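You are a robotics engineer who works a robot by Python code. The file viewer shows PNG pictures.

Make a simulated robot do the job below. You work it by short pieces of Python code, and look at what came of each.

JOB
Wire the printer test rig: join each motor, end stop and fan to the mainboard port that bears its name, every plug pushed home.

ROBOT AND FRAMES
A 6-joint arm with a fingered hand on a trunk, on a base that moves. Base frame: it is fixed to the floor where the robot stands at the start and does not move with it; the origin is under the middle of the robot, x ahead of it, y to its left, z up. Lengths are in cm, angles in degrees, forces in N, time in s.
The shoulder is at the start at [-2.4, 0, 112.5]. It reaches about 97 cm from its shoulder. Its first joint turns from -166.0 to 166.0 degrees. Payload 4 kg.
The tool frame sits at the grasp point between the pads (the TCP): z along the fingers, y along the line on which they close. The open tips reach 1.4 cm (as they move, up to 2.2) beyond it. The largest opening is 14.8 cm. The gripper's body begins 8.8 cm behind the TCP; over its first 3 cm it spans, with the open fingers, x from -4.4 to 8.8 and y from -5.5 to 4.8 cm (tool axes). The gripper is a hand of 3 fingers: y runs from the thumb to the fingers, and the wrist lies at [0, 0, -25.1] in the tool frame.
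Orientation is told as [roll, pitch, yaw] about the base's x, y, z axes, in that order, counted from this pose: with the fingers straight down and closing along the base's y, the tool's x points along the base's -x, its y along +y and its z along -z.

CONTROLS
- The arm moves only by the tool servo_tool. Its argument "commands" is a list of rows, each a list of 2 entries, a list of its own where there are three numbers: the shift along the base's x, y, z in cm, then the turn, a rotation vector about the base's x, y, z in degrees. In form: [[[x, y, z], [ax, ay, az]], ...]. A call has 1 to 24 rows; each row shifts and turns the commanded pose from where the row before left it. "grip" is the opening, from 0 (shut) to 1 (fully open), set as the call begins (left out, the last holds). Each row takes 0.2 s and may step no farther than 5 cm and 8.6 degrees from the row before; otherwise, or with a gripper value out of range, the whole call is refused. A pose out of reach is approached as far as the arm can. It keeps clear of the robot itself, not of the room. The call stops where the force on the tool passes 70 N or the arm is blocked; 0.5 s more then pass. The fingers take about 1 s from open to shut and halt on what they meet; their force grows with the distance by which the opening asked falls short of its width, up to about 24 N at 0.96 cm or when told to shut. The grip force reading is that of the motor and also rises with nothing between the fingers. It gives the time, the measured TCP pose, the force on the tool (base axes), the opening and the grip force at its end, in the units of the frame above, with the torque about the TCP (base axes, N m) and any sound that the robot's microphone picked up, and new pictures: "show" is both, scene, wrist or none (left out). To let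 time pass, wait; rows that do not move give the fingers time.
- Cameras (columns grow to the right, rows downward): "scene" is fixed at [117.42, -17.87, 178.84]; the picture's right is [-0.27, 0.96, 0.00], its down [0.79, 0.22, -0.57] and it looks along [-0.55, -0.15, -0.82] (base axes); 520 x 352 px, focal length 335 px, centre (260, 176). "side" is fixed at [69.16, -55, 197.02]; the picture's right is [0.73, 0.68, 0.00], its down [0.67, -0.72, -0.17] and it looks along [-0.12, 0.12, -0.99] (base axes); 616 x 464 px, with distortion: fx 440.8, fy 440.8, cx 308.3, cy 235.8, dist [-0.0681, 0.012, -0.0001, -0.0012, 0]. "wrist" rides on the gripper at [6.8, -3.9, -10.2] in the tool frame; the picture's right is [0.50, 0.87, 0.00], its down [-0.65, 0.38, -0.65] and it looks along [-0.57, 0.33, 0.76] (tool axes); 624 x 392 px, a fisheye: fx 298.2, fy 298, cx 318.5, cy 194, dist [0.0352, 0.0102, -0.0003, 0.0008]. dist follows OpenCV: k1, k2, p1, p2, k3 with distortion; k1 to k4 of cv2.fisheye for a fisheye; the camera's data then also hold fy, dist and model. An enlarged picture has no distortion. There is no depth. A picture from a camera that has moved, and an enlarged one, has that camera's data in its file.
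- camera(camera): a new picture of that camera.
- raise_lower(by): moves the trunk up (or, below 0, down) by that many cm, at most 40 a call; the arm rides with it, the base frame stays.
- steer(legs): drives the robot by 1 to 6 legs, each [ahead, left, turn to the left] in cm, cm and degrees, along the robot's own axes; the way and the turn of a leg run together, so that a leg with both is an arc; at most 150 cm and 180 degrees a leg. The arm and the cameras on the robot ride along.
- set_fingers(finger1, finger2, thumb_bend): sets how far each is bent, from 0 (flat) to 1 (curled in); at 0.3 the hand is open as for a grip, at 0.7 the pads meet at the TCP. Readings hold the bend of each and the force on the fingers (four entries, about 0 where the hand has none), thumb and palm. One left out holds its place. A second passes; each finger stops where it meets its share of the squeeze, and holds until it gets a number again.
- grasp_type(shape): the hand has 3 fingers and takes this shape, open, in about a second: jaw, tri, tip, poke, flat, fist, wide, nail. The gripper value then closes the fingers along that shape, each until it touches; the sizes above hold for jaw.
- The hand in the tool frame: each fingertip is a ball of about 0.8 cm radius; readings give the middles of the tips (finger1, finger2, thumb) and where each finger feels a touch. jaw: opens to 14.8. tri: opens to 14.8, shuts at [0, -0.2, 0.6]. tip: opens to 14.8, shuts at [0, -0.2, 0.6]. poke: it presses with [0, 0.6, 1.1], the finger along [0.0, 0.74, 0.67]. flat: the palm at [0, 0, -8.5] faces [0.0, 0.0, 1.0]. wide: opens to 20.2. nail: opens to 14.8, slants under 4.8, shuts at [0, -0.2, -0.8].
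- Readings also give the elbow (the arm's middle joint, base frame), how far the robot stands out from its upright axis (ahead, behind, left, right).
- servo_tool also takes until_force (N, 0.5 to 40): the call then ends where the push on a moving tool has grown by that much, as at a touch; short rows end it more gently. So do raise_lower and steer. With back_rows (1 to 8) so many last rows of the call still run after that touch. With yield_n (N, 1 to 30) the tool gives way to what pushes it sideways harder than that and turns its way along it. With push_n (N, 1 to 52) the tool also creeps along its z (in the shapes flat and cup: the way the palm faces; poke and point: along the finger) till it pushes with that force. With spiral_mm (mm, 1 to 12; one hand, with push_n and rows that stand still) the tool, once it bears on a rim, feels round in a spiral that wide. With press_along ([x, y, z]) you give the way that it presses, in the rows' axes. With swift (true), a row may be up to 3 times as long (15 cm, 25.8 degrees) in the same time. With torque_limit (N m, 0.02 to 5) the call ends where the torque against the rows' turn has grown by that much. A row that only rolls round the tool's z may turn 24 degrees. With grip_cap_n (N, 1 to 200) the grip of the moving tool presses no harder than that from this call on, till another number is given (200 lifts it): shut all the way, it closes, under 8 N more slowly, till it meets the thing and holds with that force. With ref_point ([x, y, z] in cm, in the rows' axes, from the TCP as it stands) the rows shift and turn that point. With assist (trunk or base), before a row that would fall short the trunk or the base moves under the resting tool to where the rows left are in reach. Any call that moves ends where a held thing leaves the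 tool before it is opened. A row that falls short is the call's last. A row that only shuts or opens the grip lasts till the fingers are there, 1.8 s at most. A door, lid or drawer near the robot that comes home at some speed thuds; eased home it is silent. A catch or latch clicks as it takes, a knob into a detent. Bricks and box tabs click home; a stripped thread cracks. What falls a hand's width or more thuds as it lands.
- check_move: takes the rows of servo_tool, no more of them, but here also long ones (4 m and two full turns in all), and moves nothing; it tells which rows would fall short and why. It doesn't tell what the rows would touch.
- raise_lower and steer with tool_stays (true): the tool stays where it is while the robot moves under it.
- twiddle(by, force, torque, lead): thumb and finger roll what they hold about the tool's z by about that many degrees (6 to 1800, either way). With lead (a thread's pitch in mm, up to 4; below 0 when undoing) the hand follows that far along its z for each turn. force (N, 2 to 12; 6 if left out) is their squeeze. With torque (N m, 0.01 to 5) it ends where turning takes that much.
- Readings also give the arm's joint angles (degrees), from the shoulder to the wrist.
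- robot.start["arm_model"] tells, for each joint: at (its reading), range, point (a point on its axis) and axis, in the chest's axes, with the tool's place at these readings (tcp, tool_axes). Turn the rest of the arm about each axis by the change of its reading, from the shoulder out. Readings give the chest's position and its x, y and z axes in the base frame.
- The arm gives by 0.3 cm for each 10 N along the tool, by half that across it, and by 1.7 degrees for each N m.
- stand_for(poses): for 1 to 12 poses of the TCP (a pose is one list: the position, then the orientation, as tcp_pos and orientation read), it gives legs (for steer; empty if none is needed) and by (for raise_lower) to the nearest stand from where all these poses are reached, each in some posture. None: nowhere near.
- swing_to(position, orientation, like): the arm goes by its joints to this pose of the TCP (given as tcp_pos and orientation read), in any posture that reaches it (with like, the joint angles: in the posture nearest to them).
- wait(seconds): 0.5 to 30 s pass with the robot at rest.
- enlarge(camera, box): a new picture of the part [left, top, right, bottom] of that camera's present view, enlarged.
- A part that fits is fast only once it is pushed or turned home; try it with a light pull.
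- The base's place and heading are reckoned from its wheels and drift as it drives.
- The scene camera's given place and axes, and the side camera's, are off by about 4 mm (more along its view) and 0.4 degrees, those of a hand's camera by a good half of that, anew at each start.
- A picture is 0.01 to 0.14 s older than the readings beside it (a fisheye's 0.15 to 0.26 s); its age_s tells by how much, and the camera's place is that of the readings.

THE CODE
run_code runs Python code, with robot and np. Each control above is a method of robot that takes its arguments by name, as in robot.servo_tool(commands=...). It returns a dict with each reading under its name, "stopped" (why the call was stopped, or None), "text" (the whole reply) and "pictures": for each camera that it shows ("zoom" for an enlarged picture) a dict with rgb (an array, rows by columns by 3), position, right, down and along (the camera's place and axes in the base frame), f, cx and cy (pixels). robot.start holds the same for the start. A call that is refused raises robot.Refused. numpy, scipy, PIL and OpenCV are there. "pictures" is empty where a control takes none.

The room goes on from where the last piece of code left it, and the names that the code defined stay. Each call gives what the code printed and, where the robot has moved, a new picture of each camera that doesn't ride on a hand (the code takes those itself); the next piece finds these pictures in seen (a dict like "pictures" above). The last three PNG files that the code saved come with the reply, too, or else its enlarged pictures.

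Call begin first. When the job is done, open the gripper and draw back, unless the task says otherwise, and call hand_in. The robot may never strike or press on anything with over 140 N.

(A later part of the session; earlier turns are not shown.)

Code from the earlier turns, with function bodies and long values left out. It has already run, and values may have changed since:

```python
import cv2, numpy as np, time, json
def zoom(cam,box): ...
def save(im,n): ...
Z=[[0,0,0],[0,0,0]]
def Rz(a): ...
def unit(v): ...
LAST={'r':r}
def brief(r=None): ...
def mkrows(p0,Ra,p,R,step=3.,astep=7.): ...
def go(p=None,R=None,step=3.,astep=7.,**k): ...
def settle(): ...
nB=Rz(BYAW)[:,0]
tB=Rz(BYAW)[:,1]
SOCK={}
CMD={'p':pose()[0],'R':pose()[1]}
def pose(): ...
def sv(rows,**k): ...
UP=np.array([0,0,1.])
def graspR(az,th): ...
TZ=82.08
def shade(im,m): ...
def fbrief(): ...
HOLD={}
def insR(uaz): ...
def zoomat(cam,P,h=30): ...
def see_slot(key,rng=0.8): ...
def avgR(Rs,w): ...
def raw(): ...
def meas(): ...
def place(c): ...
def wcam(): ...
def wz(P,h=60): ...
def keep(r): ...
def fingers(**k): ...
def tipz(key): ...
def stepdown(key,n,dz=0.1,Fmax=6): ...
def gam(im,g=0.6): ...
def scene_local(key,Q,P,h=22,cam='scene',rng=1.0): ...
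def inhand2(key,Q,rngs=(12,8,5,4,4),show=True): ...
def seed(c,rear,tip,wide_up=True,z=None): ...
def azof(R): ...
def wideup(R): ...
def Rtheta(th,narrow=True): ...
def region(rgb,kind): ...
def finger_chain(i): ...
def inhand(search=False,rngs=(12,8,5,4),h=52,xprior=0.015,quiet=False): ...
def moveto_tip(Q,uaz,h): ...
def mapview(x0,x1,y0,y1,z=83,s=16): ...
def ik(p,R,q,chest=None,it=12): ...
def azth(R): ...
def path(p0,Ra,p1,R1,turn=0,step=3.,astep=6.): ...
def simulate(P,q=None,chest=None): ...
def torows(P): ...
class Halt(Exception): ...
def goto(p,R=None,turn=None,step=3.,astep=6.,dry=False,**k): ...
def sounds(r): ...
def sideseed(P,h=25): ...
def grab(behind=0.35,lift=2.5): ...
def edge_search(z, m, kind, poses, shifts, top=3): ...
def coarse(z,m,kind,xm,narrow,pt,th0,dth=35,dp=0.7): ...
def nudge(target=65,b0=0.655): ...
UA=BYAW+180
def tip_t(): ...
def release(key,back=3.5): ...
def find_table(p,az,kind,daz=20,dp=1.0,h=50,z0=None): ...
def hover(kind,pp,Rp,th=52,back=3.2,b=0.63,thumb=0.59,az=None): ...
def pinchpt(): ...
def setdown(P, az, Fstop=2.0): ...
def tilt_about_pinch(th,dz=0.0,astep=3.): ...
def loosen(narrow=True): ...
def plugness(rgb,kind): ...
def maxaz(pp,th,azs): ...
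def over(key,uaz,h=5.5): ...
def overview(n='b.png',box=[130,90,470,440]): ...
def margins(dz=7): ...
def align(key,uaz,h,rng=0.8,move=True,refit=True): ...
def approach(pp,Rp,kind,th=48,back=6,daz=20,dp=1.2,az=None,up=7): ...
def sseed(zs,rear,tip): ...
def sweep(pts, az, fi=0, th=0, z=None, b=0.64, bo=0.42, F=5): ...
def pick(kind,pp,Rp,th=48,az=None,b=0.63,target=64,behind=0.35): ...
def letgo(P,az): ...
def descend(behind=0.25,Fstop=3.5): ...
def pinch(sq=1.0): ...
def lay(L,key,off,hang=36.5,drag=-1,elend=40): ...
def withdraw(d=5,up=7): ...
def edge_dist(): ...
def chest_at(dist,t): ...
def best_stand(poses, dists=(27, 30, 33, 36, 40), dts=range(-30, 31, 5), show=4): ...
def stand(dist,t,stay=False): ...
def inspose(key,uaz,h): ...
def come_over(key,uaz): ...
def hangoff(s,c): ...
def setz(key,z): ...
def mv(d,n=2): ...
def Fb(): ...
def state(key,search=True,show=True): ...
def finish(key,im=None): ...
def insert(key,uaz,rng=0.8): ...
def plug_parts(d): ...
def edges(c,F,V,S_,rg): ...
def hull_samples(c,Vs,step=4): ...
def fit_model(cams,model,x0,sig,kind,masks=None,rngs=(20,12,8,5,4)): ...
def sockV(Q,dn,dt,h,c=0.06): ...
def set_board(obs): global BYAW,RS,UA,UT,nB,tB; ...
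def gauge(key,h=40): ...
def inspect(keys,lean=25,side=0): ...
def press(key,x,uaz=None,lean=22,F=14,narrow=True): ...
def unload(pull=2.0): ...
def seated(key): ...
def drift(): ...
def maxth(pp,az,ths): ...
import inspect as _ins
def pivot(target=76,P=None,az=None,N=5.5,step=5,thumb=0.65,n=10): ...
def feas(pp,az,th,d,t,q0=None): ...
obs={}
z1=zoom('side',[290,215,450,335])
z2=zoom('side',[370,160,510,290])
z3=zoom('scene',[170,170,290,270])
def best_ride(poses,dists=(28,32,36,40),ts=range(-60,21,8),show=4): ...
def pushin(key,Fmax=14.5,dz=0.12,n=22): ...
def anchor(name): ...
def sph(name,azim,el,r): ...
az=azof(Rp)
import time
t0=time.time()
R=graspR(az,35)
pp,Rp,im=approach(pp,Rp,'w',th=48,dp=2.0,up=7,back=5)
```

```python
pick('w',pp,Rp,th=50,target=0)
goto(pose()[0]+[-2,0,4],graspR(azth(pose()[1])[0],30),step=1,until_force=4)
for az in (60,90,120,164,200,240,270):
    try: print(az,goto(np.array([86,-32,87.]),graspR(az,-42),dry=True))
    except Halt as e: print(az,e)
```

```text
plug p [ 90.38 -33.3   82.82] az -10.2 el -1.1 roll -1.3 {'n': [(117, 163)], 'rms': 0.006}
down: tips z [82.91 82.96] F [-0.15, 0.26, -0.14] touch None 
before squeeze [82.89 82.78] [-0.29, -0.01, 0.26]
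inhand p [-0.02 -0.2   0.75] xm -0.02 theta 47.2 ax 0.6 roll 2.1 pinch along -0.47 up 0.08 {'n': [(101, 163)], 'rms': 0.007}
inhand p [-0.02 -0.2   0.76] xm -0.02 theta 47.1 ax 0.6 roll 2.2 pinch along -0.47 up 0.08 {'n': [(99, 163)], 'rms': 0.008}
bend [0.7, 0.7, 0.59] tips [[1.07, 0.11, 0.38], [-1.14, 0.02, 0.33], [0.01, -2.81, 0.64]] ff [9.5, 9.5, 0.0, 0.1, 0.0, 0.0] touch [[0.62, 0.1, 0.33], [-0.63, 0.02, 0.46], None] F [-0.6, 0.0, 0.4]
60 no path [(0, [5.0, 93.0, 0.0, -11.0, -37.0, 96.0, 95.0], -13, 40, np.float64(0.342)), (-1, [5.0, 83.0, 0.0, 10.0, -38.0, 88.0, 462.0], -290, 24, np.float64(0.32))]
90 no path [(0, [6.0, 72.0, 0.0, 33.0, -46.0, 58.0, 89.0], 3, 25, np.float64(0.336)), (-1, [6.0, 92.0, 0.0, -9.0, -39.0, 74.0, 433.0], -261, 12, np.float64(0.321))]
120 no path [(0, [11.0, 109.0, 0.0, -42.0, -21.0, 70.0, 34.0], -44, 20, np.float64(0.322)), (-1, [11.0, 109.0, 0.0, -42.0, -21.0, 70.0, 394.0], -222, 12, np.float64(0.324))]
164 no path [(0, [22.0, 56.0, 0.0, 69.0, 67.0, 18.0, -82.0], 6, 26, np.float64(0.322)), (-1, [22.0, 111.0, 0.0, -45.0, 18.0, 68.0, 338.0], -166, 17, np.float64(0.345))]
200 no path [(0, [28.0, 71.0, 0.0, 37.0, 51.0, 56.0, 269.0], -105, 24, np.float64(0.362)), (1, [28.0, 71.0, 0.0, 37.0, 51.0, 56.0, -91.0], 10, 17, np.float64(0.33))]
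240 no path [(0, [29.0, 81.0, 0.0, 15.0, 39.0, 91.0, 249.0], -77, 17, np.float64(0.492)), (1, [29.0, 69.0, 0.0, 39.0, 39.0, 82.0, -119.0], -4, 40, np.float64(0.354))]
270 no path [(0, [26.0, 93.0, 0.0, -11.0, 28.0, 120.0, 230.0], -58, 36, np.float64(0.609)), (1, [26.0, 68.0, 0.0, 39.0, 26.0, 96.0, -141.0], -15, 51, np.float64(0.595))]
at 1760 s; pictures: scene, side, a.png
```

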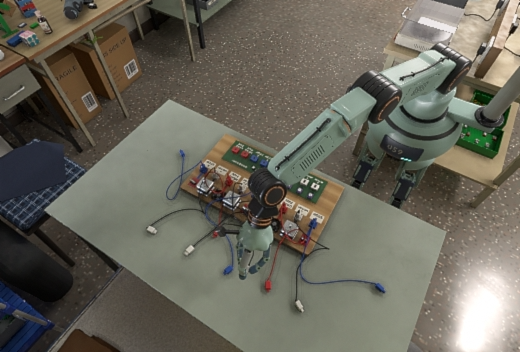

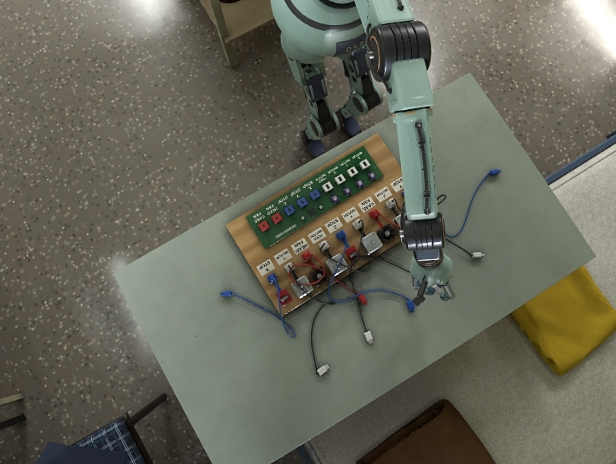

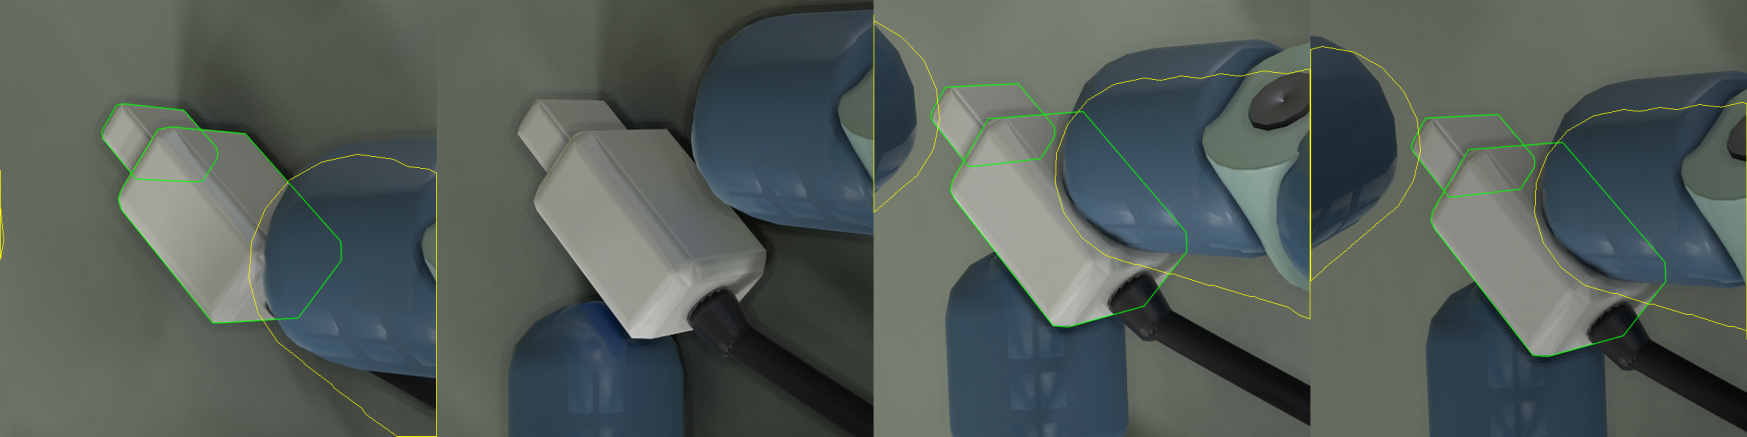

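```python
src=_ins.getsource(pivot).replace("thumb=0.65,n=10)","thumb=0.65,n=10,zs=TZ)").replace("P[1],TZ]","P[1],zs]")
def pivot(target=76,P=None,az=None,N=5.5,step=5,thumb=0.65,n=10,zs=TZ):
    p,R=meas(); az=azth(R)[0] if az is None else az
    P=(p+R@HOLD['p'])[:2] if P is None else P
    fingers(thumb_bend=thumb); R=graspR(az,HOLD['theta']-90); tg=np.array([P[0],P[1],zs])-R@tip_t()
    goto(tg+[0,0,2.5],R,step=1.0,astep=5,until_force=4); settle(); sv([Z]); inhand(quiet=True)
    R=graspR(az,HOLD['theta']-90); tg=np.array([P[0],P[1],zs])-R@tip_t()
    goto(tg+[0,0,0.35],R,step=0.6,until_force=4); settle()
    for i in range(12):
        r=mv(np.array([0,0,-0.1]))
        if r['mean force'][2]>N-1: break
    p,R=meas(); print('stands: tip z %.2f'%(p+R@tip_t())[2],r['mean force'],r['finger forces'])
    A=Rz(az)[:,0]; lean=0
    for i in range(n):
        p,R=pose(); pin=pinchpt(); P0=p+R@pin; Rn=graspR(az,azth(R)[1]+(step if lean<5 else 0))
        P0=P0+[0,0,np.clip((LAST['r']['mean force'][2]-LAST['r']['finger forces'][4]*0.5-N)*0.03,-0.08,0.08)]+A*np.clip(np.radians(lean+2)*2.3,-0.1,0.25)
        rows=mkrows(p,R,P0-Rn@pin,Rn,1,2.6); r=sv(rows+[Z,Z]); im=inhand(True,quiet=True); p,R=meas(); a=R@HOLD['R'][:,0]
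        pn=pinchpt()-HOLD['p']; at=HOLD['R'][:,0]; lean=np.degrees(a@A)
        print('  th %.0f theta %.1f lean %.1f along %.2f up %.2f'%(azth(R)[1],HOLD['theta'],lean,pn@at,pn@np.cross([1,0,0],at)),r['mean force'],r['finger forces'][4],HOLD['q']['n'])
        if HOLD['theta']>=target or abs(lean)>18: break
    go(pose()[0]+[0,0,2.0],step=0.5); fingers(thumb_bend=0.6); settle(); return np.hstack([im,inhand(True)])
def bp(n,t,z=83.67): q=SOCK['dZS']+nB*n+tB*t; q[2]=z; return q
def tour(poses,dry=False,F=3.5,step=1.2):
    a=pose(); q=None
    for b in poses:
        da=(azth(b[1])[0]-azth(a[1])[0]+180)%360-180
        q,m,j,e=simulate(path(*a,*b,0,3,6),q); a=b
        if dry or m<2 or e>0.01: print(b[0].round(0),q.round(0),round(m),round(j),round(e,3))
        if not dry and (m<2 or e>0.01): raise Halt('tour')
    if not dry:
        for b in poses: goto(*b,turn=0,step=step,astep=5,until_force=F)
W=[(sph('XM',-5,35,28),graspR(10,20)),(sph('XM',20,62,29),graspR(70,0)),(sph('XM',80,75,30),graspR(130,-25))]
tour(W,dry=True); tour(W); settle(); brief()
```

```text
[ 87. -34. 104.] [ 24.  64.   0.  17.  18.  80. 129.] 15 16 0.19
[ 77. -28. 114.] [ 20.  58.   0.   9.   3. 106.  74.] 7 5 0.206
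[ 65. -25. 117.] [22.  8.  0. 94. -3. 46. 13.] 10 22 0.0
[ 87. -34. 104.] [ 24.  64.   0.  17.  18.  80. 129.] 15 16 0.19
Traceback (most recent call last):
  File "code146", line 33, in <module>
    tour(W,dry=True); tour(W); settle(); brief()
                      ~~~~^^^
  File "code146", line 29, in tour
    if not dry and (m<2 or e>0.01): raise Halt('tour')
                                    ^^^^^^^^^^^^^^^^^^
Halt: tour
at 1760 s; pictures: none, as the robot has not moved
```

```python
W=[(sph('XM',-5,30,24),graspR(-10,35)),(sph('XM',20,70,27),graspR(5,30)),(sph('XM',110,80,29),graspR(70,5)),(sph('XM',110,70,30),graspR(130,-25))]
tour(W,dry=True); tour(W); settle(); brief()
```

```text
[ 85. -34. 100.] [ 25.  49.   0.  57.  32.  40. 129.] 36 5 0.0
[ 73. -29. 113.] [ 32.  27.   0.  74.  33.  58. 113.] 46 4 0.002
[ 62. -28. 117.] [31. 27.  0. 63.  8. 86. 61.] 28 5 0.002
[ 60. -23. 116.] [ 24.   1.   0. 105.  -1.  42.  10.] 31 7 0.002
t 1781.4 p [60.46, -22.8, 116.23] o [24.9, 0.0, -140.3] F [-0.3, -0.1, -0.3] T [0.0, 0.01, -0.01] w 1.63 ff 9.0 q [24.4, 1.4, 0.0, 104.6, -1.3, 42.5, 10.5]   []
at 1781 s; pictures: scene, side
```

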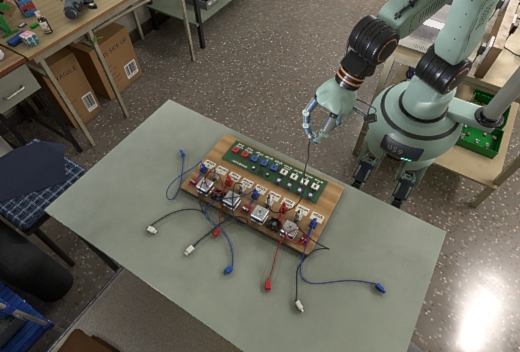

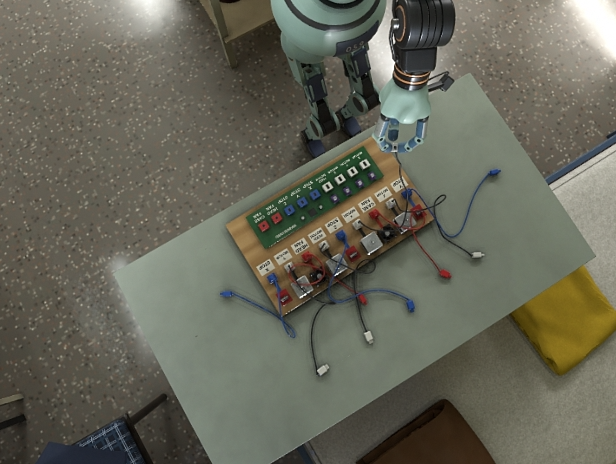

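```python
P=bp(-9,29); print(P)
W=[(sph('XM',105,45,30),graspR(120,-35)),(np.array([P[0],P[1],92]),graspR(115,-42))]
tour(W,dry=True); tour(W)
save(pivot(73,P=P[:2],az=115,thumb=0.645),'a.png'); fbrief()
```

```text
[62.07 -7.03 83.67]
[ 58. -12. 109.] [  4.  -7.   0. 131. -48.  28.  78.] 16 18 0.0
[62. -7. 92.] [ -10.   23.    0.  135. -105.   37.  158.] 11 14 0.0
Traceback (most recent call last):
  File "code148", line 4, in <module>
    save(pivot(73,P=P[:2],az=115,thumb=0.645),'a.png'); fbrief()
         ~~~~~^^^^^^^^^^^^^^^^^^^^^^^^^^^^^^^
  File "code146", line 8, in pivot
    goto(tg+[0,0,0.35],R,step=0.6,until_force=4); settle()
    ~~~~^^^^^^^^^^^^^^^^^^^^^^^^^^^^^^^^^^^^^^^^
  File "code50", line 38, in goto
    else: raise Halt('no path %s'%info)
          ^^^^^^^^^^^^^^^^^^^^^^^^^^^^^
Halt: no path [(0, [-10.0, 33.0, 0.0, 133.0, -115.0, 38.0, 171.0], 1, 1, np.float64(0.0)), (1, [-10.0, 33.0, 0.0, 133.0, -475.0, 38.0, 171.0], -311, 10, np.float64(0.002))]
at 1799 s; pictures: scene, side, 2478_zoom.png
```

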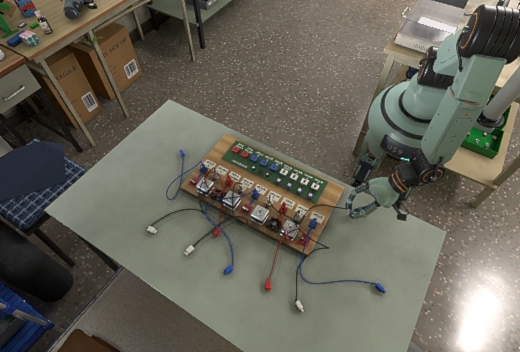

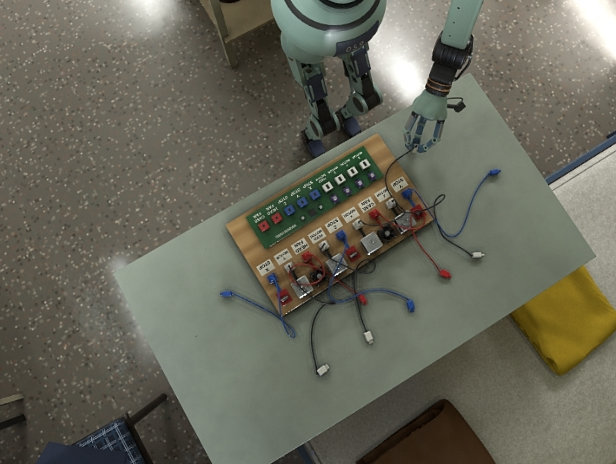

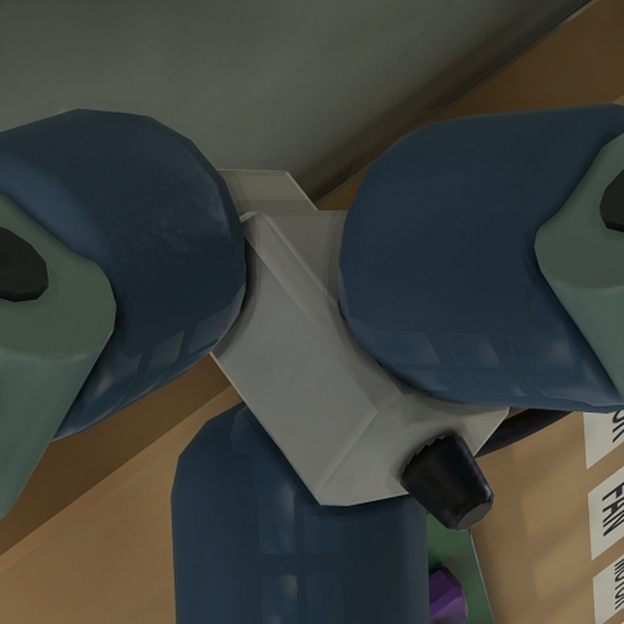

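```python
stand(37,17,True); brief()
save(pivot(73,P=P[:2],az=112,thumb=0.645),'a.png'); fbrief()
```

```text
base [15.41, 13.63, -17.3] None
stand [36.6 17.4]
t 1800.9 p [61.93, -6.63, 87.28] o [42.8, -0.3, -154.9] F [0.3, 0.5, -0.3] T [0.02, 0.03, -0.01] w 0.78 ff 10.0 q [-9.4, 35.4, 0.0, 119.5, -102.5, 37.0, 153.5]   []
stands: tip z 81.87 [-0.24, 0.51, 5.63] [11.2, 10.8, 0.0, 0.0, 0.9, 0.1]
  th -35 theta 55.8 lean -0.6 along -0.29 up 0.00 [-0.34, 0.59, 5.7] 0.0 [(74, 160)]
  th -30 theta 60.3 lean -0.1 along -0.29 up 0.04 [0.73, -0.23, 5.26] 0.1 [(74, 155)]
  th -25 theta 66.2 lean -1.2 along -0.26 up 0.06 [0.61, -0.96, 4.47] 0.0 [(78, 152)]
  th -20 theta 70.8 lean -0.4 along -0.24 up 0.07 [0.34, -1.03, 5.12] 0.1 [(88, 148)]
  th -15 theta 75.9 lean -0.9 along -0.20 up 0.07 [0.42, -0.65, 5.94] 0.0 [(91, 147)]
inhand p [0.   0.05 0.68] xm 0.01 theta 66.0 ax -0.4 roll 1.1 pinch along -0.27 up -0.02 {'n': [(97, 153)], 'rms': 0.01}
bend [0.7, 0.69, 0.6] tips [[1.09, 0.13, 0.39], [-1.02, 0.23, 0.5], [-0.03, -2.68, 0.56]] ff [9.4, 9.4, 0.0, 0.0, 0.0, 0.0] touch [[0.56, 0.2, 0.46], [-0.59, 0.23, 0.47], None] F [-0.6, 0.8, 0.1]
at 1817 s; pictures: scene, side, a.png
```

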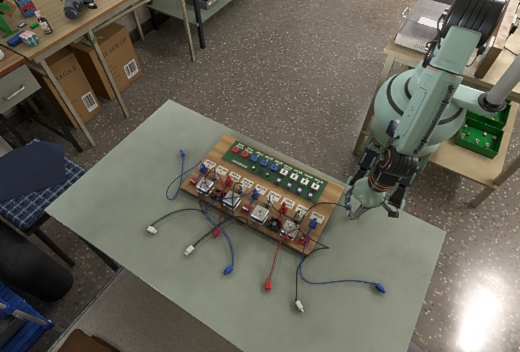

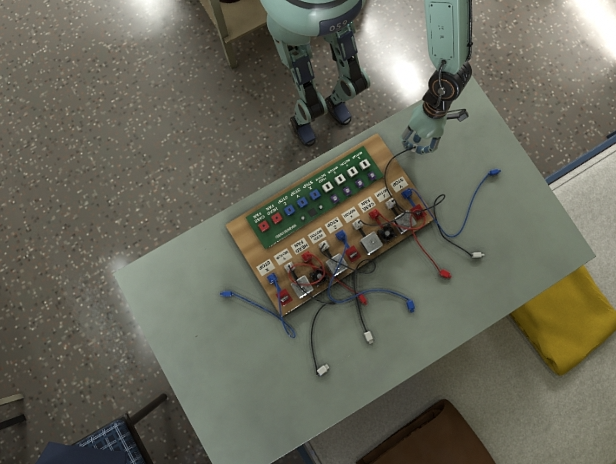

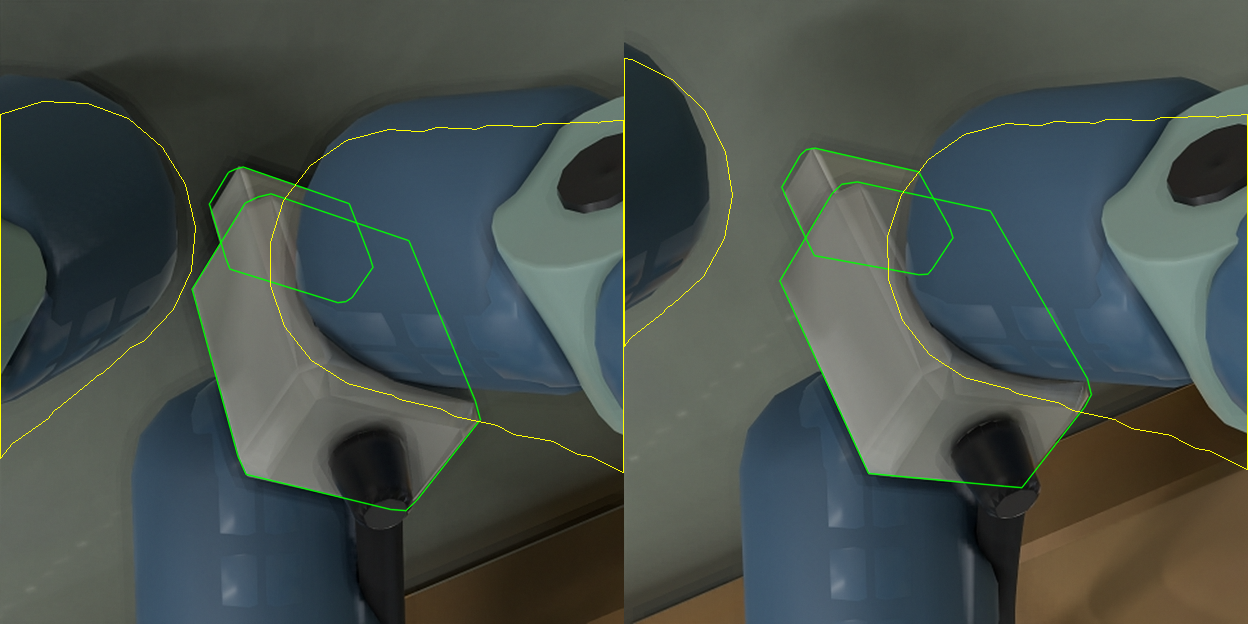

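```python
goto(pose()[0]+[0,0,9],step=1.2,until_force=4)
come_over('mXM',UA); save(align('mXM',UA,4,rng=1.4),'a.png'); overview(); save(wcam()['rgb'],'c.png')
```

```text
(np.float64(32.20961983951085), 40, 17.4, 36, 32, [24.0, 33.0, 0.0, 111.0, 64.0, 14.0, -84.0])
(np.float64(31.47063595767604), 36, 17.4, 28, 37, [27.0, 30.0, 0.0, 119.0, 80.0, 14.0, -103.0])
(np.float64(29.24693307860597), 33, 17.4, 23, 41, [29.0, 28.0, 0.0, 124.0, 91.0, 15.0, -116.0])
(np.float64(27.15570108361034), 40, 12.4, 32, 36, [19.0, 31.0, 0.0, 115.0, 71.0, 10.0, -86.0])
base [12.05, 14.83, -17.2] None
stand [40.1 17.6]
t 1827.4 p [54.61, -18.77, 93.99] o [24.0, 0.1, -107.8] F [-0.2, -0.1, -0.1] T [0.02, 0.0, -0.03] w 1.54 ff 9.3 q [24.8, 25.4, 0.0, 110.6, 41.2, 19.3, -60.5]   []
descent ends [ 24.45  33.87   0.   111.06  65.42  13.79 -85.21] margin 36 jump 4 err 0.002
inhand p [-0.01  0.05  0.69] xm 0.00 theta 65.9 ax -0.5 roll 0.8 pinch along -0.27 up -0.02 {'n': [(100, 152)], 'rms': 0.01}
slot [ 54.79 -18.88  85.8 ] 0.97 moved [-0.07  0.06] tip-slot n,t,z [ 0.12 -0.03  5.58] axis [-0.   -0.01 -1.  ]
at 1829 s; pictures: scene, side, a.png, b.png, c.png
```

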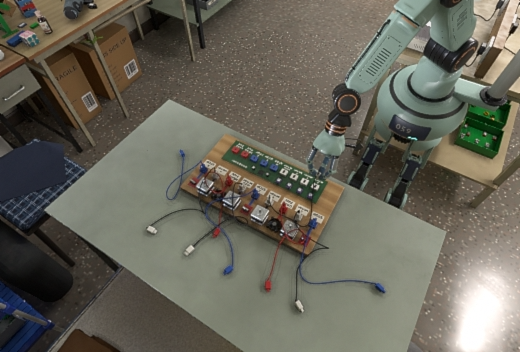

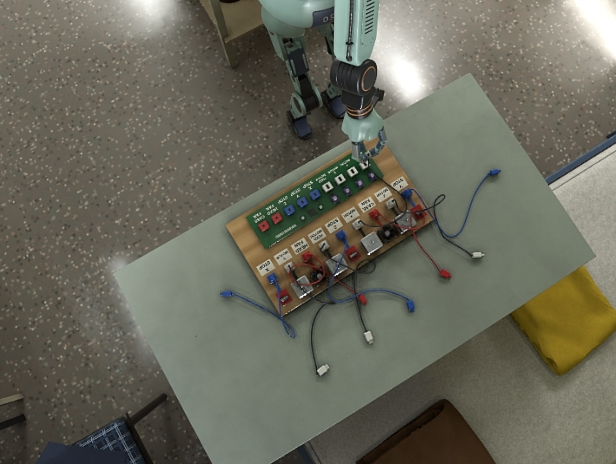

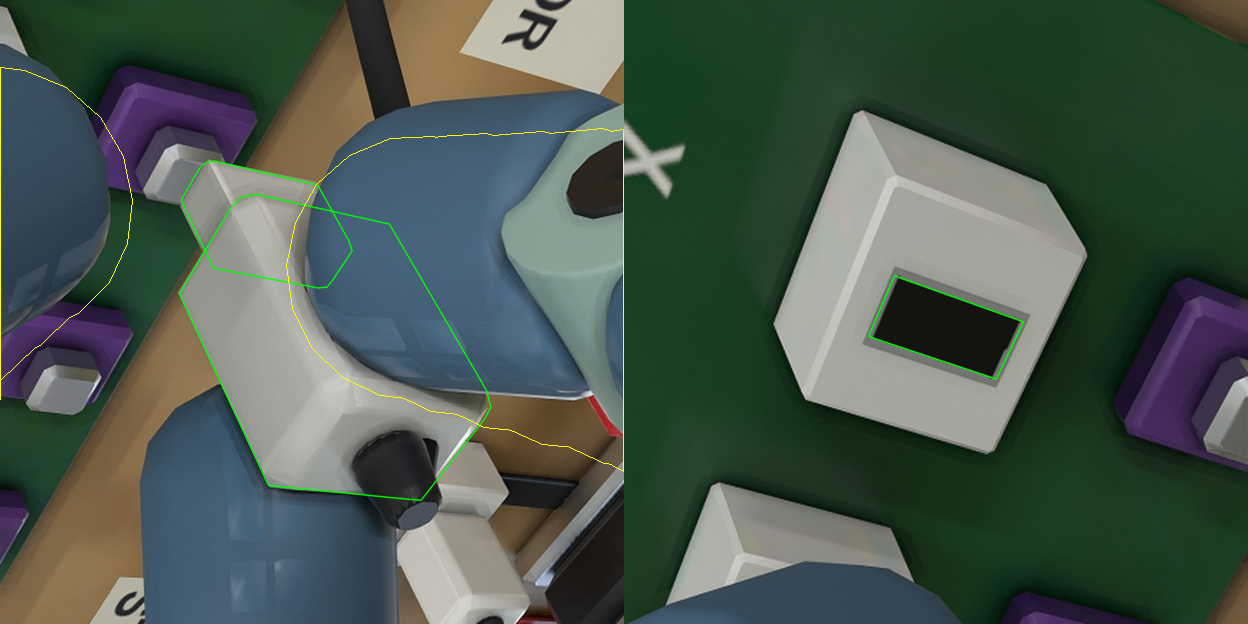

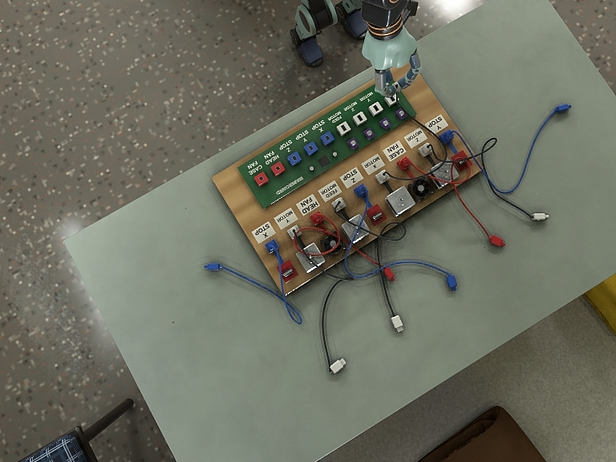

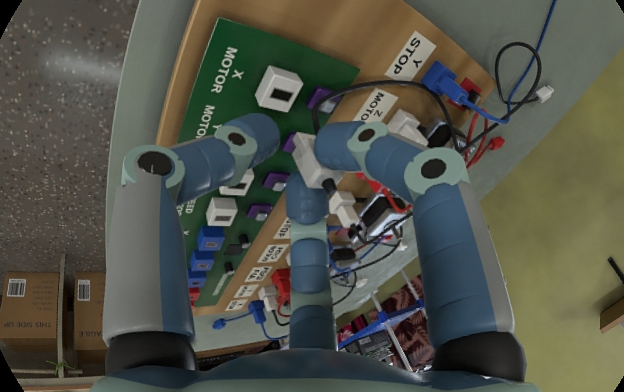

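```python
fingers(thumb_bend=0.607); insert('mXM',UA)
```

```text
inhand p [-0.01  0.04  0.69] xm 0.00 theta 65.4 ax -0.2 roll 1.5 pinch along -0.27 up -0.02 {'n': [(102, 154)], 'rms': 0.01}
slot [ 54.73 -18.91  85.8 ] 0.98 moved [-0.06 -0.03] tip-slot n,t,z [-0.07  0.04  3.99] axis [-0.    0.01 -1.  ]
inhand p [0.01 0.05 0.67] xm 0.01 theta 65.3 ax -0.3 roll 0.8 pinch along -0.25 up -0.03 {'n': [(102, 153)], 'rms': 0.01}
slot [ 54.78 -18.86  85.8 ] 0.97 moved [0.04 0.05] tip-slot n,t,z [ 0.   -0.04  2.4 ] axis [-0.  0. -1.]
0.30:0.3(-0.4,0.0) 0.14:0.6(-0.4,0.2) -0.06:0.6(-0.3,-0.4) -0.13:1.3(-0.2,-0.4) -0.28:2.4(-0.1,-0.4) -0.33:4.2(0.6,-0.3) -0.32:5.3(0.3,-0.4)[-2,4 d-0.23] -0.31:7.9(0.6,0.1)[-3,3 d-0.24] -0.36:7.3(0.3,0.2)[-6,5 d-0.42] -0.28:8.5(-0.2,-1.1)[-7,7 d-0.31] -0.55:9.6(-0.5,0.4)[-6,7 d-0.41] -0.60:6.5(-0.4,-0.0)['heard: snap'] -0.76:7.7(-0.8,-0.2) -0.76:8.6(-0.6,0.1) -0.81:11.3(-1.7,0.8) -1.08:13.4(-1.5,-0.4) -1.09:14.8(-2.1,0.0)
pull 12.4 8.0 3.9 2.5 1.3 0.4 -2.0
mXM gap 0.05 tilt -1.1 1.1 shift [ 0.07 -0.05 -0.08] [(343, 364)] 0.008
seated mXM 10
at 1857 s; pictures: scene, side, a.png
```

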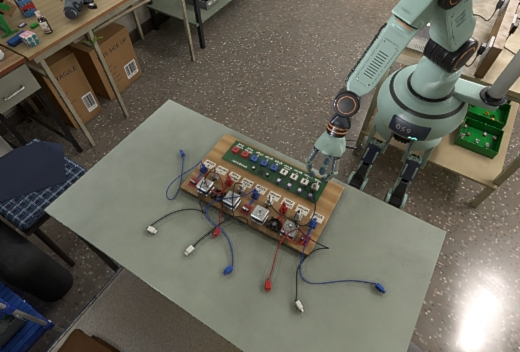

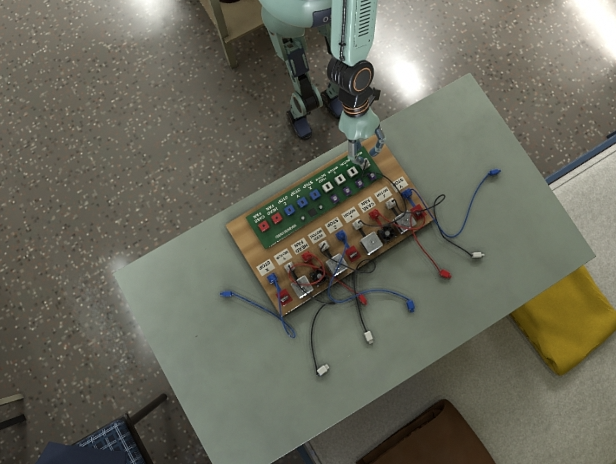

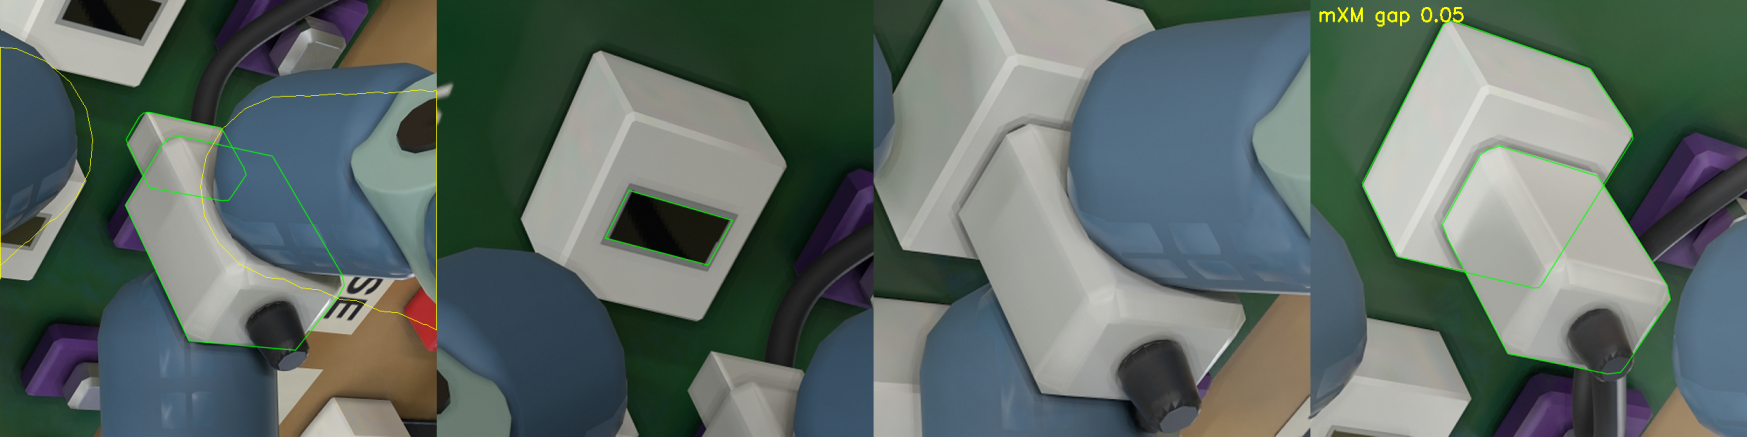

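```python
withdraw(); goto(pose()[0]+[0,0,6],step=2)
zs=zoom('side',[350,130,520,290]); save(zs['rgb'],'a.png')
```

```text
at 1864 s; pictures: scene, side, a.png
```

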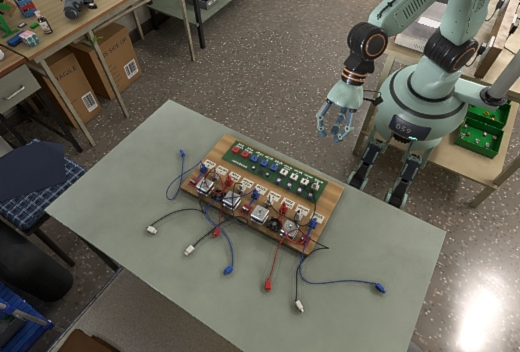

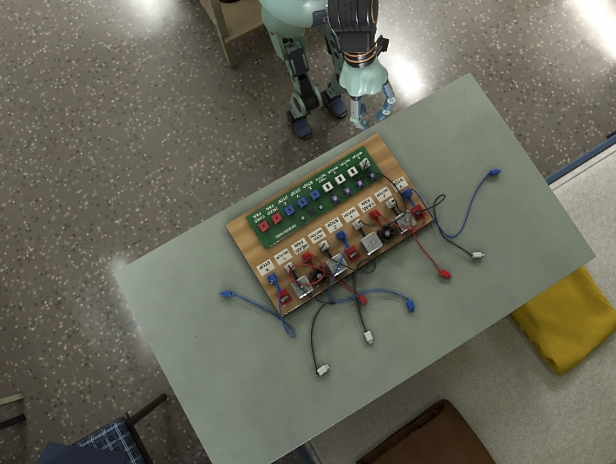

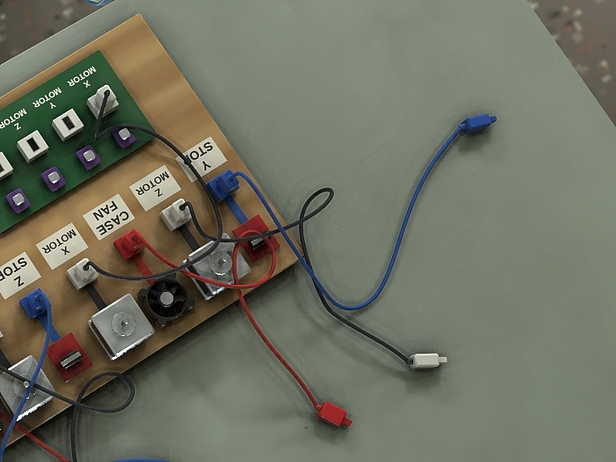

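```python
pp,Rp=sseed(zs,(467,125),(495,119)); az=azof(Rp)
d,t=best_ride([(pp+[0,0,14],graspR(az,38)),(pp,graspR(az,52)),(pp+[-6,0,8],graspR(az+30,20)),(pp+[-10,0,2],graspR(115,-42))],dists=(29,33,37),ts=(2,10,17))
stand(d,t)
goto(pp+[-5,-3,18],graspR(az,30))
pp,Rp,im=approach(pp,Rp,'b',th=50,dp=2.0,up=7,back=5); save(im,'a.png'); save(wcam()['rgb'],'b.png')
```

```text
p [81.25  4.7  82.88] az 55.5 el 0.0 roll 0.0
(np.float64(43.9), 37, 17, 35, 29, [7.0, 64.0, 0.0, 65.0, 69.0, 57.0, 53.0], [-23.0, 46.0, 0.0, 98.0, -77.0, 43.0, 137.0])
(np.float64(43.9), 37, 17.6, 35, 29, [7.0, 64.0, 0.0, 65.0, 68.0, 58.0, 53.0], [-23.0, 46.0, 0.0, 99.0, -78.0, 43.0, 137.0])
(np.float64(43.6), 33, 17, 28, 29, [7.0, 59.0, 0.0, 78.0, 73.0, 55.0, 45.0], [-25.0, 43.0, 0.0, 106.0, -81.0, 43.0, 144.0])
(np.float64(43.6), 33, 17.6, 27, 28, [8.0, 59.0, 0.0, 78.0, 73.0, 56.0, 45.0], [-24.0, 43.0, 0.0, 107.0, -82.0, 43.0, 145.0])
base [14.69, 13.34, -17.3] None
stand [37.2 16.9]
t 1873.5 p [79.05, 1.68, 86.01] o [-50.2, 0.2, 145.7] F [-0.9, -0.5, -0.6] T [-0.02, 0.0, 0.01] w 3.72 ff 0.1 q [9.6, 58.4, 0.0, 69.9, 65.2, 58.6, 54.0]   []
found p [82.65  3.77 82.71] az 55.2 el -0.0 roll 1.4 {'n': [(119, 163)], 'rms': 0.012}
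at 1874 s; pictures: scene, side, a.png, b.png
```

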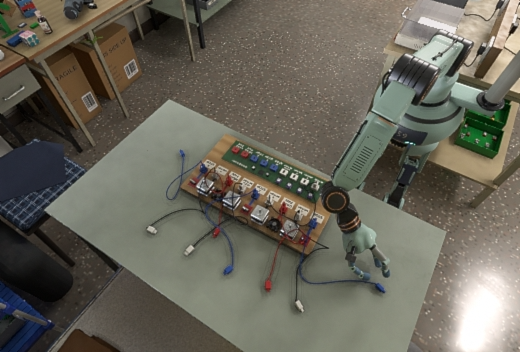

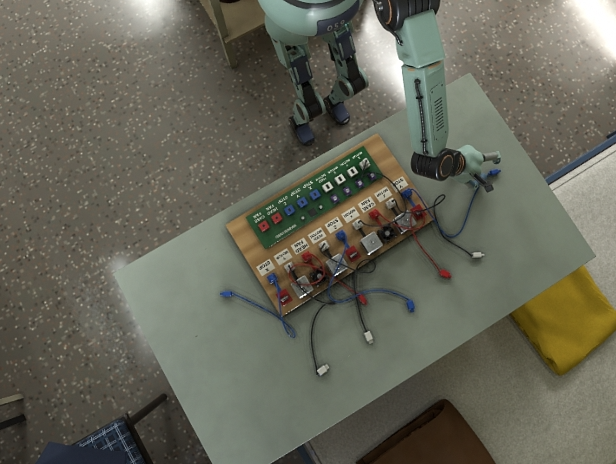

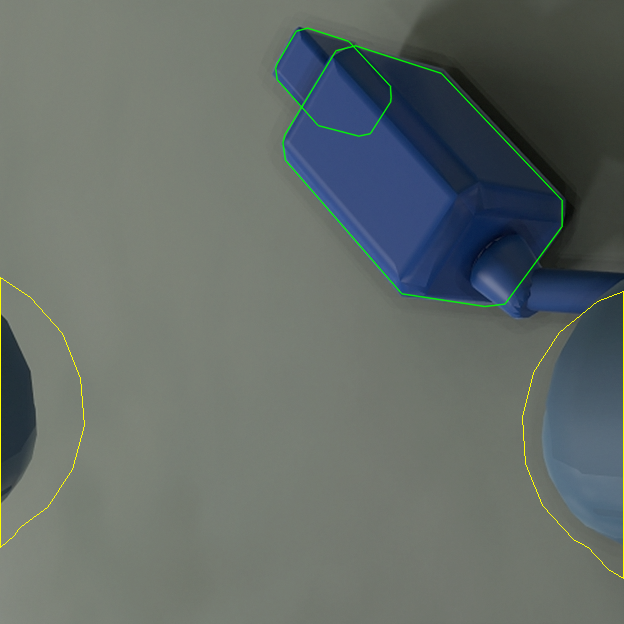

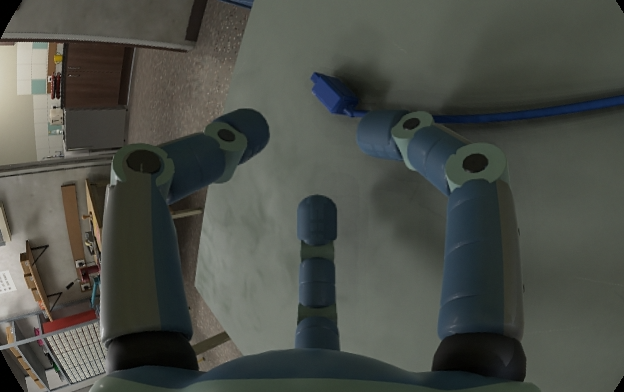

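```python
pick('b',pp,Rp,th=49,target=0)
goto(pose()[0]+[-5,0,5],graspR(85,20),step=1.2,until_force=4)
save(pivot(73,P=[71,3],az=110,thumb=0.65),'b.png'); fbrief()
```

```text
plug p [82.65  3.69 82.66] az 55.3 el 0.1 roll 1.2 {'n': [(102, 160)], 'rms': 0.008}
down: tips z [83.04 83.02] F [0.09, -0.01, 0.33] touch None 
before squeeze [82.86 82.82] [0.25, -0.31, 0.75]
inhand p [-0.06 -0.19  0.67] xm -0.04 theta 47.6 ax -4.2 roll 1.8 pinch along -0.30 up -0.01 {'n': [(88, 157)], 'rms': 0.015}
inhand p [-0.06 -0.19  0.67] xm -0.04 theta 47.5 ax -4.1 roll 2.4 pinch along -0.30 up -0.01 {'n': [(87, 159)], 'rms': 0.016}
bend [0.7, 0.69, 0.59] tips [[1.06, -0.05, 0.49], [-1.14, 0.1, 0.41], [0.04, -2.94, 0.51]] ff [9.6, 9.7, 0.1, 0.1, 0.1, 0.0] touch [[0.5, 0.04, 0.44], [-0.65, -0.08, 0.58], None] F [-0.3, -0.2, -0.3]
stands: tip z 81.89 [-0.4, 0.29, 5.1] [10.0, 10.6, 0.0, 0.0, 0.0, 0.0]
  th -31 theta 60.0 lean -1.1 along -0.15 up 0.53 [0.69, -0.37, 4.77] 0.0 [(60, 153)]
  th -26 theta 64.3 lean -0.7 along -0.10 up 0.55 [-0.2, -0.58, 5.67] 0.1 [(72, 149)]
  th -21 theta 69.8 lean -1.1 along -0.09 up 0.56 [-0.25, -1.53, 5.6] 0.1 [(65, 145)]
  th -16 theta 74.3 lean -0.7 along -0.09 up 0.55 [0.18, -1.52, 5.08] 0.1 [(63, 145)]
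inhand p [-0.14  0.49  0.91] xm -0.14 theta 63.7 ax -1.7 roll 4.1 pinch along -0.18 up 0.54 {'n': [(80, 149)], 'rms': 0.012}
bend [0.7, 0.68, 0.61] tips [[1.02, -0.04, 0.49], [-1.26, 0.22, 0.52], [0.01, -2.63, 0.72]] ff [9.7, 9.6, 0.0, 0.0, 0.0, 0.0] touch [[0.42, -0.07, 0.49], [-0.77, 0.25, 0.51], None] F [0.1, 0.2, -0.4]
at 1907 s; pictures: scene, side, a.png, b.png
```

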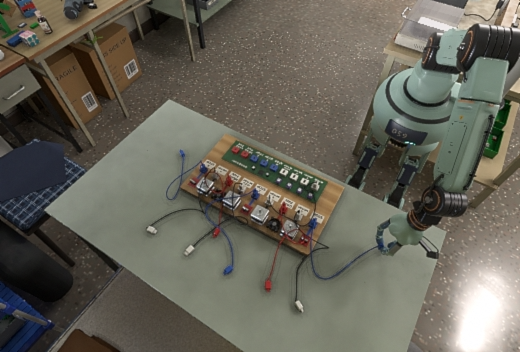

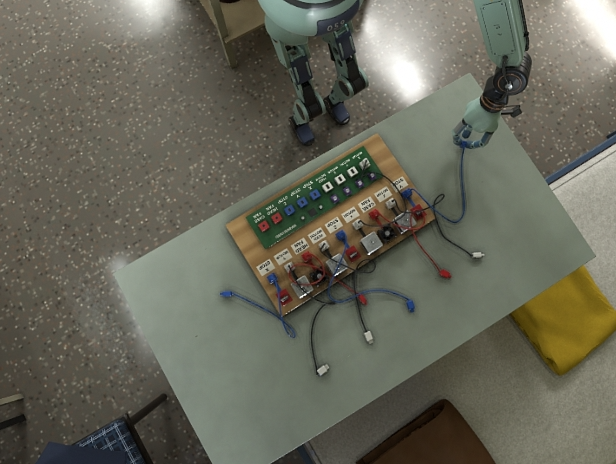

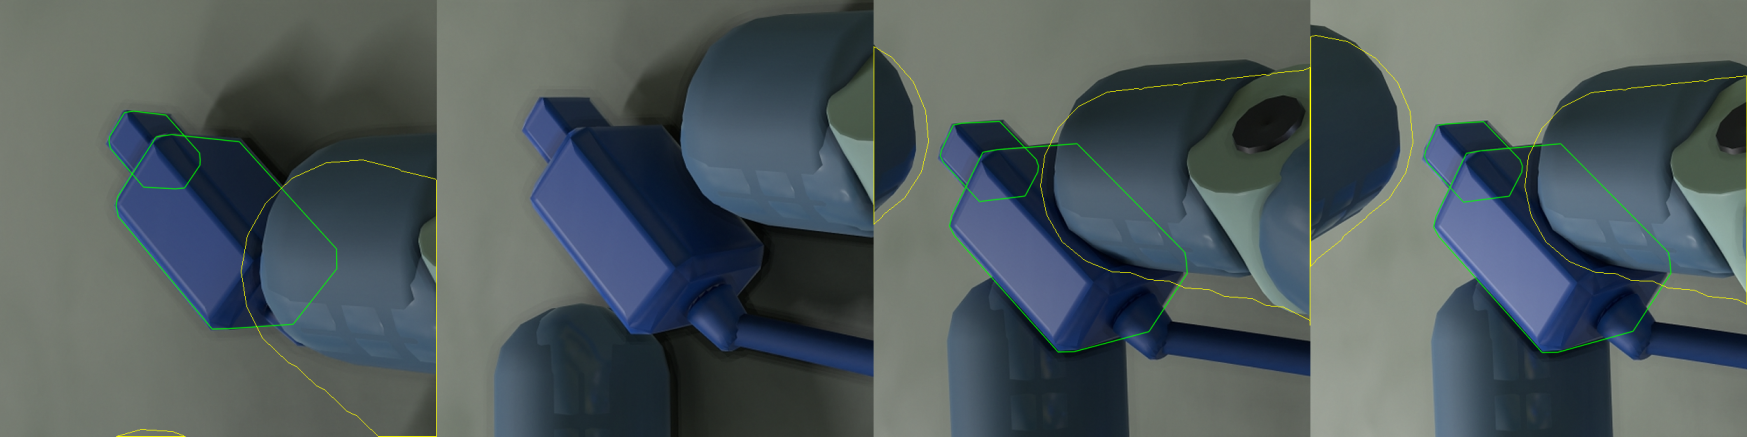

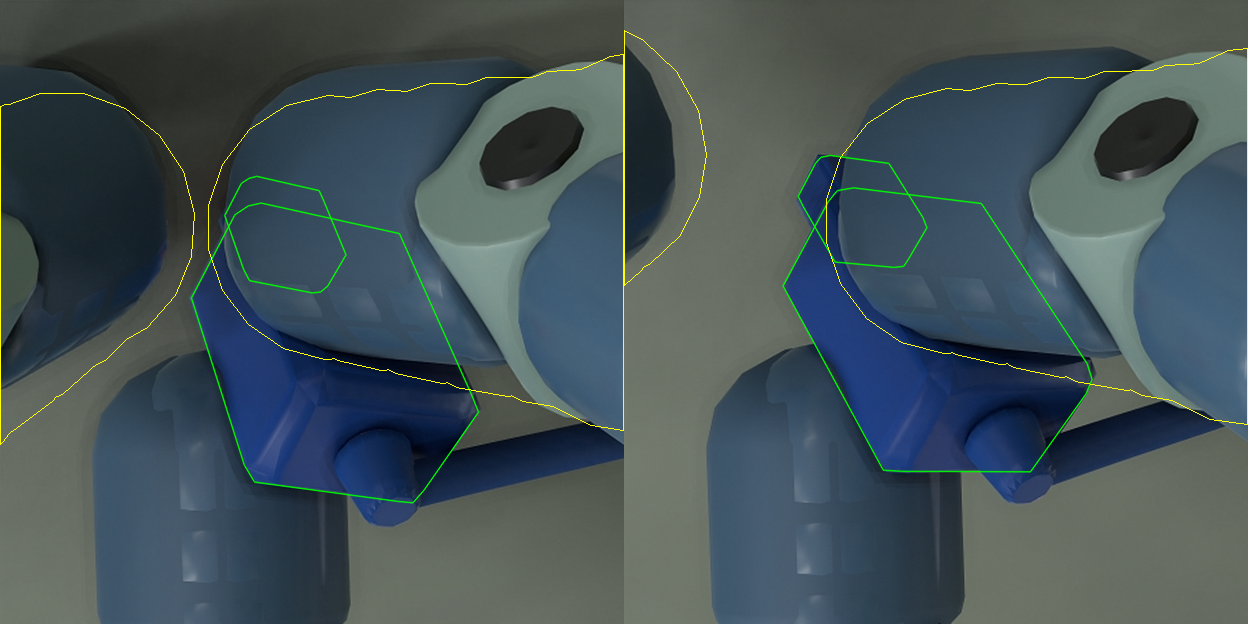

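```python
goto(pose()[0]+[1,1,4],graspR(100,20),step=1.2,until_force=4)
pp=letgo([73,7],95)
pp,Rp,im=find_table(pp,95,'b',daz=40,dp=1.5); save(im,'a.png'); save(wcam()['rgb'],'b.png')
```

```text
let go from 0.3 cm [0.0, 1.4, 0.1, 0.0, 0.1, 0.1]
found p [73.07  6.63 82.8 ] az 96.1 el -0.4 roll 2.3 {'n': [(102, 160)], 'rms': 0.01}
at 1919 s; pictures: scene, side, a.png, b.png
```

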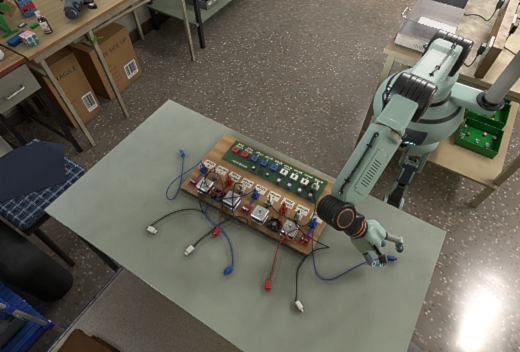

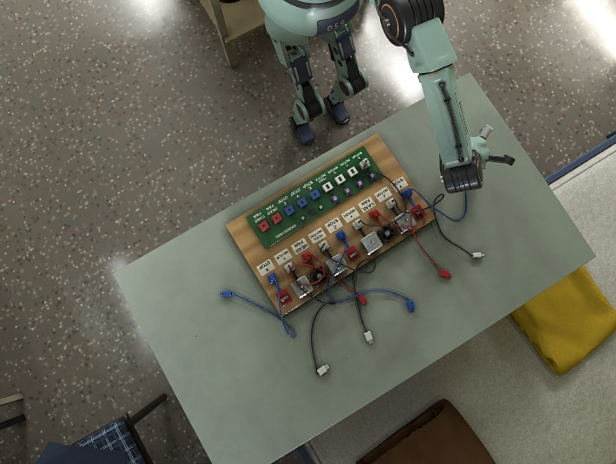

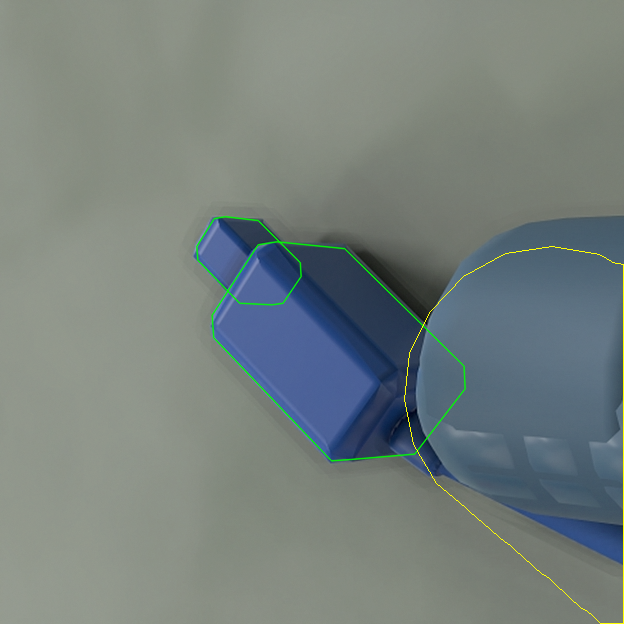

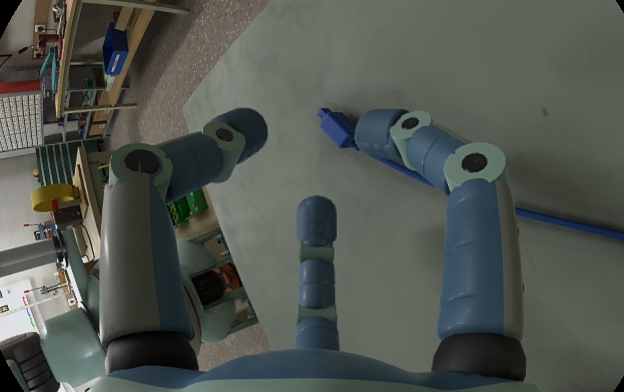

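```python
def tuck(b=0.615,bmax=0.66):
    while True:
        fingers(thumb_bend=b); settle(); inhand(True,quiet=True); r=LAST['r']; t=np.array(r['fingertips'][2]); a=HOLD['R'][:,0]
        ex=(t-HOLD['p'])@a+0.8-1.9; pn=pinchpt()-HOLD['p']
        print('  thumb %.3f below tip by %.2f f %.1f theta %.1f up %.2f'%(b,ex,r['finger forces'][4],HOLD['theta'],pn@np.cross([1,0,0],a)))
        if ex<-0.02 or r['finger forces'][4]>2 or b>=bmax: return b
        b+=0.008
_pivot=pivot
def pivot2(target=73,P=None,az=None,zs=TZ): return _pivot(target,P,az,thumb=tuck(),zs=zs)
pick('b',pp,Rp,th=57,target=0)
```

```text
plug p [73.01  6.69 82.74] az 96.2 el -0.1 roll 1.2 {'n': [(112, 149)], 'rms': 0.01}
down: tips z [83.06 83.07] F [-0.31, -0.17, 0.24] touch None 
before squeeze [82.89 82.8 ] [0.36, -0.18, 1.14]
inhand p [-0.1  -0.1   0.71] xm -0.09 theta 53.7 ax -0.6 roll 3.3 pinch along -0.30 up 0.04 {'n': [(99, 155)], 'rms': 0.012}
inhand p [-0.1  -0.1   0.71] xm -0.09 theta 53.8 ax -0.6 roll 3.2 pinch along -0.30 up 0.04 {'n': [(99, 155)], 'rms': 0.012}
bend [0.7, 0.69, 0.59] tips [[1.04, 0.06, 0.37], [-1.12, 0.04, 0.52], [0.0, -2.8, 0.62]] ff [9.3, 9.4, 0.0, 0.1, 0.0, 0.1] touch [[0.49, 0.03, 0.41], [-0.63, -0.03, 0.52], None] F [-0.4, -0.7, -0.1]
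at 1930 s; pictures: scene, side, a.png
```

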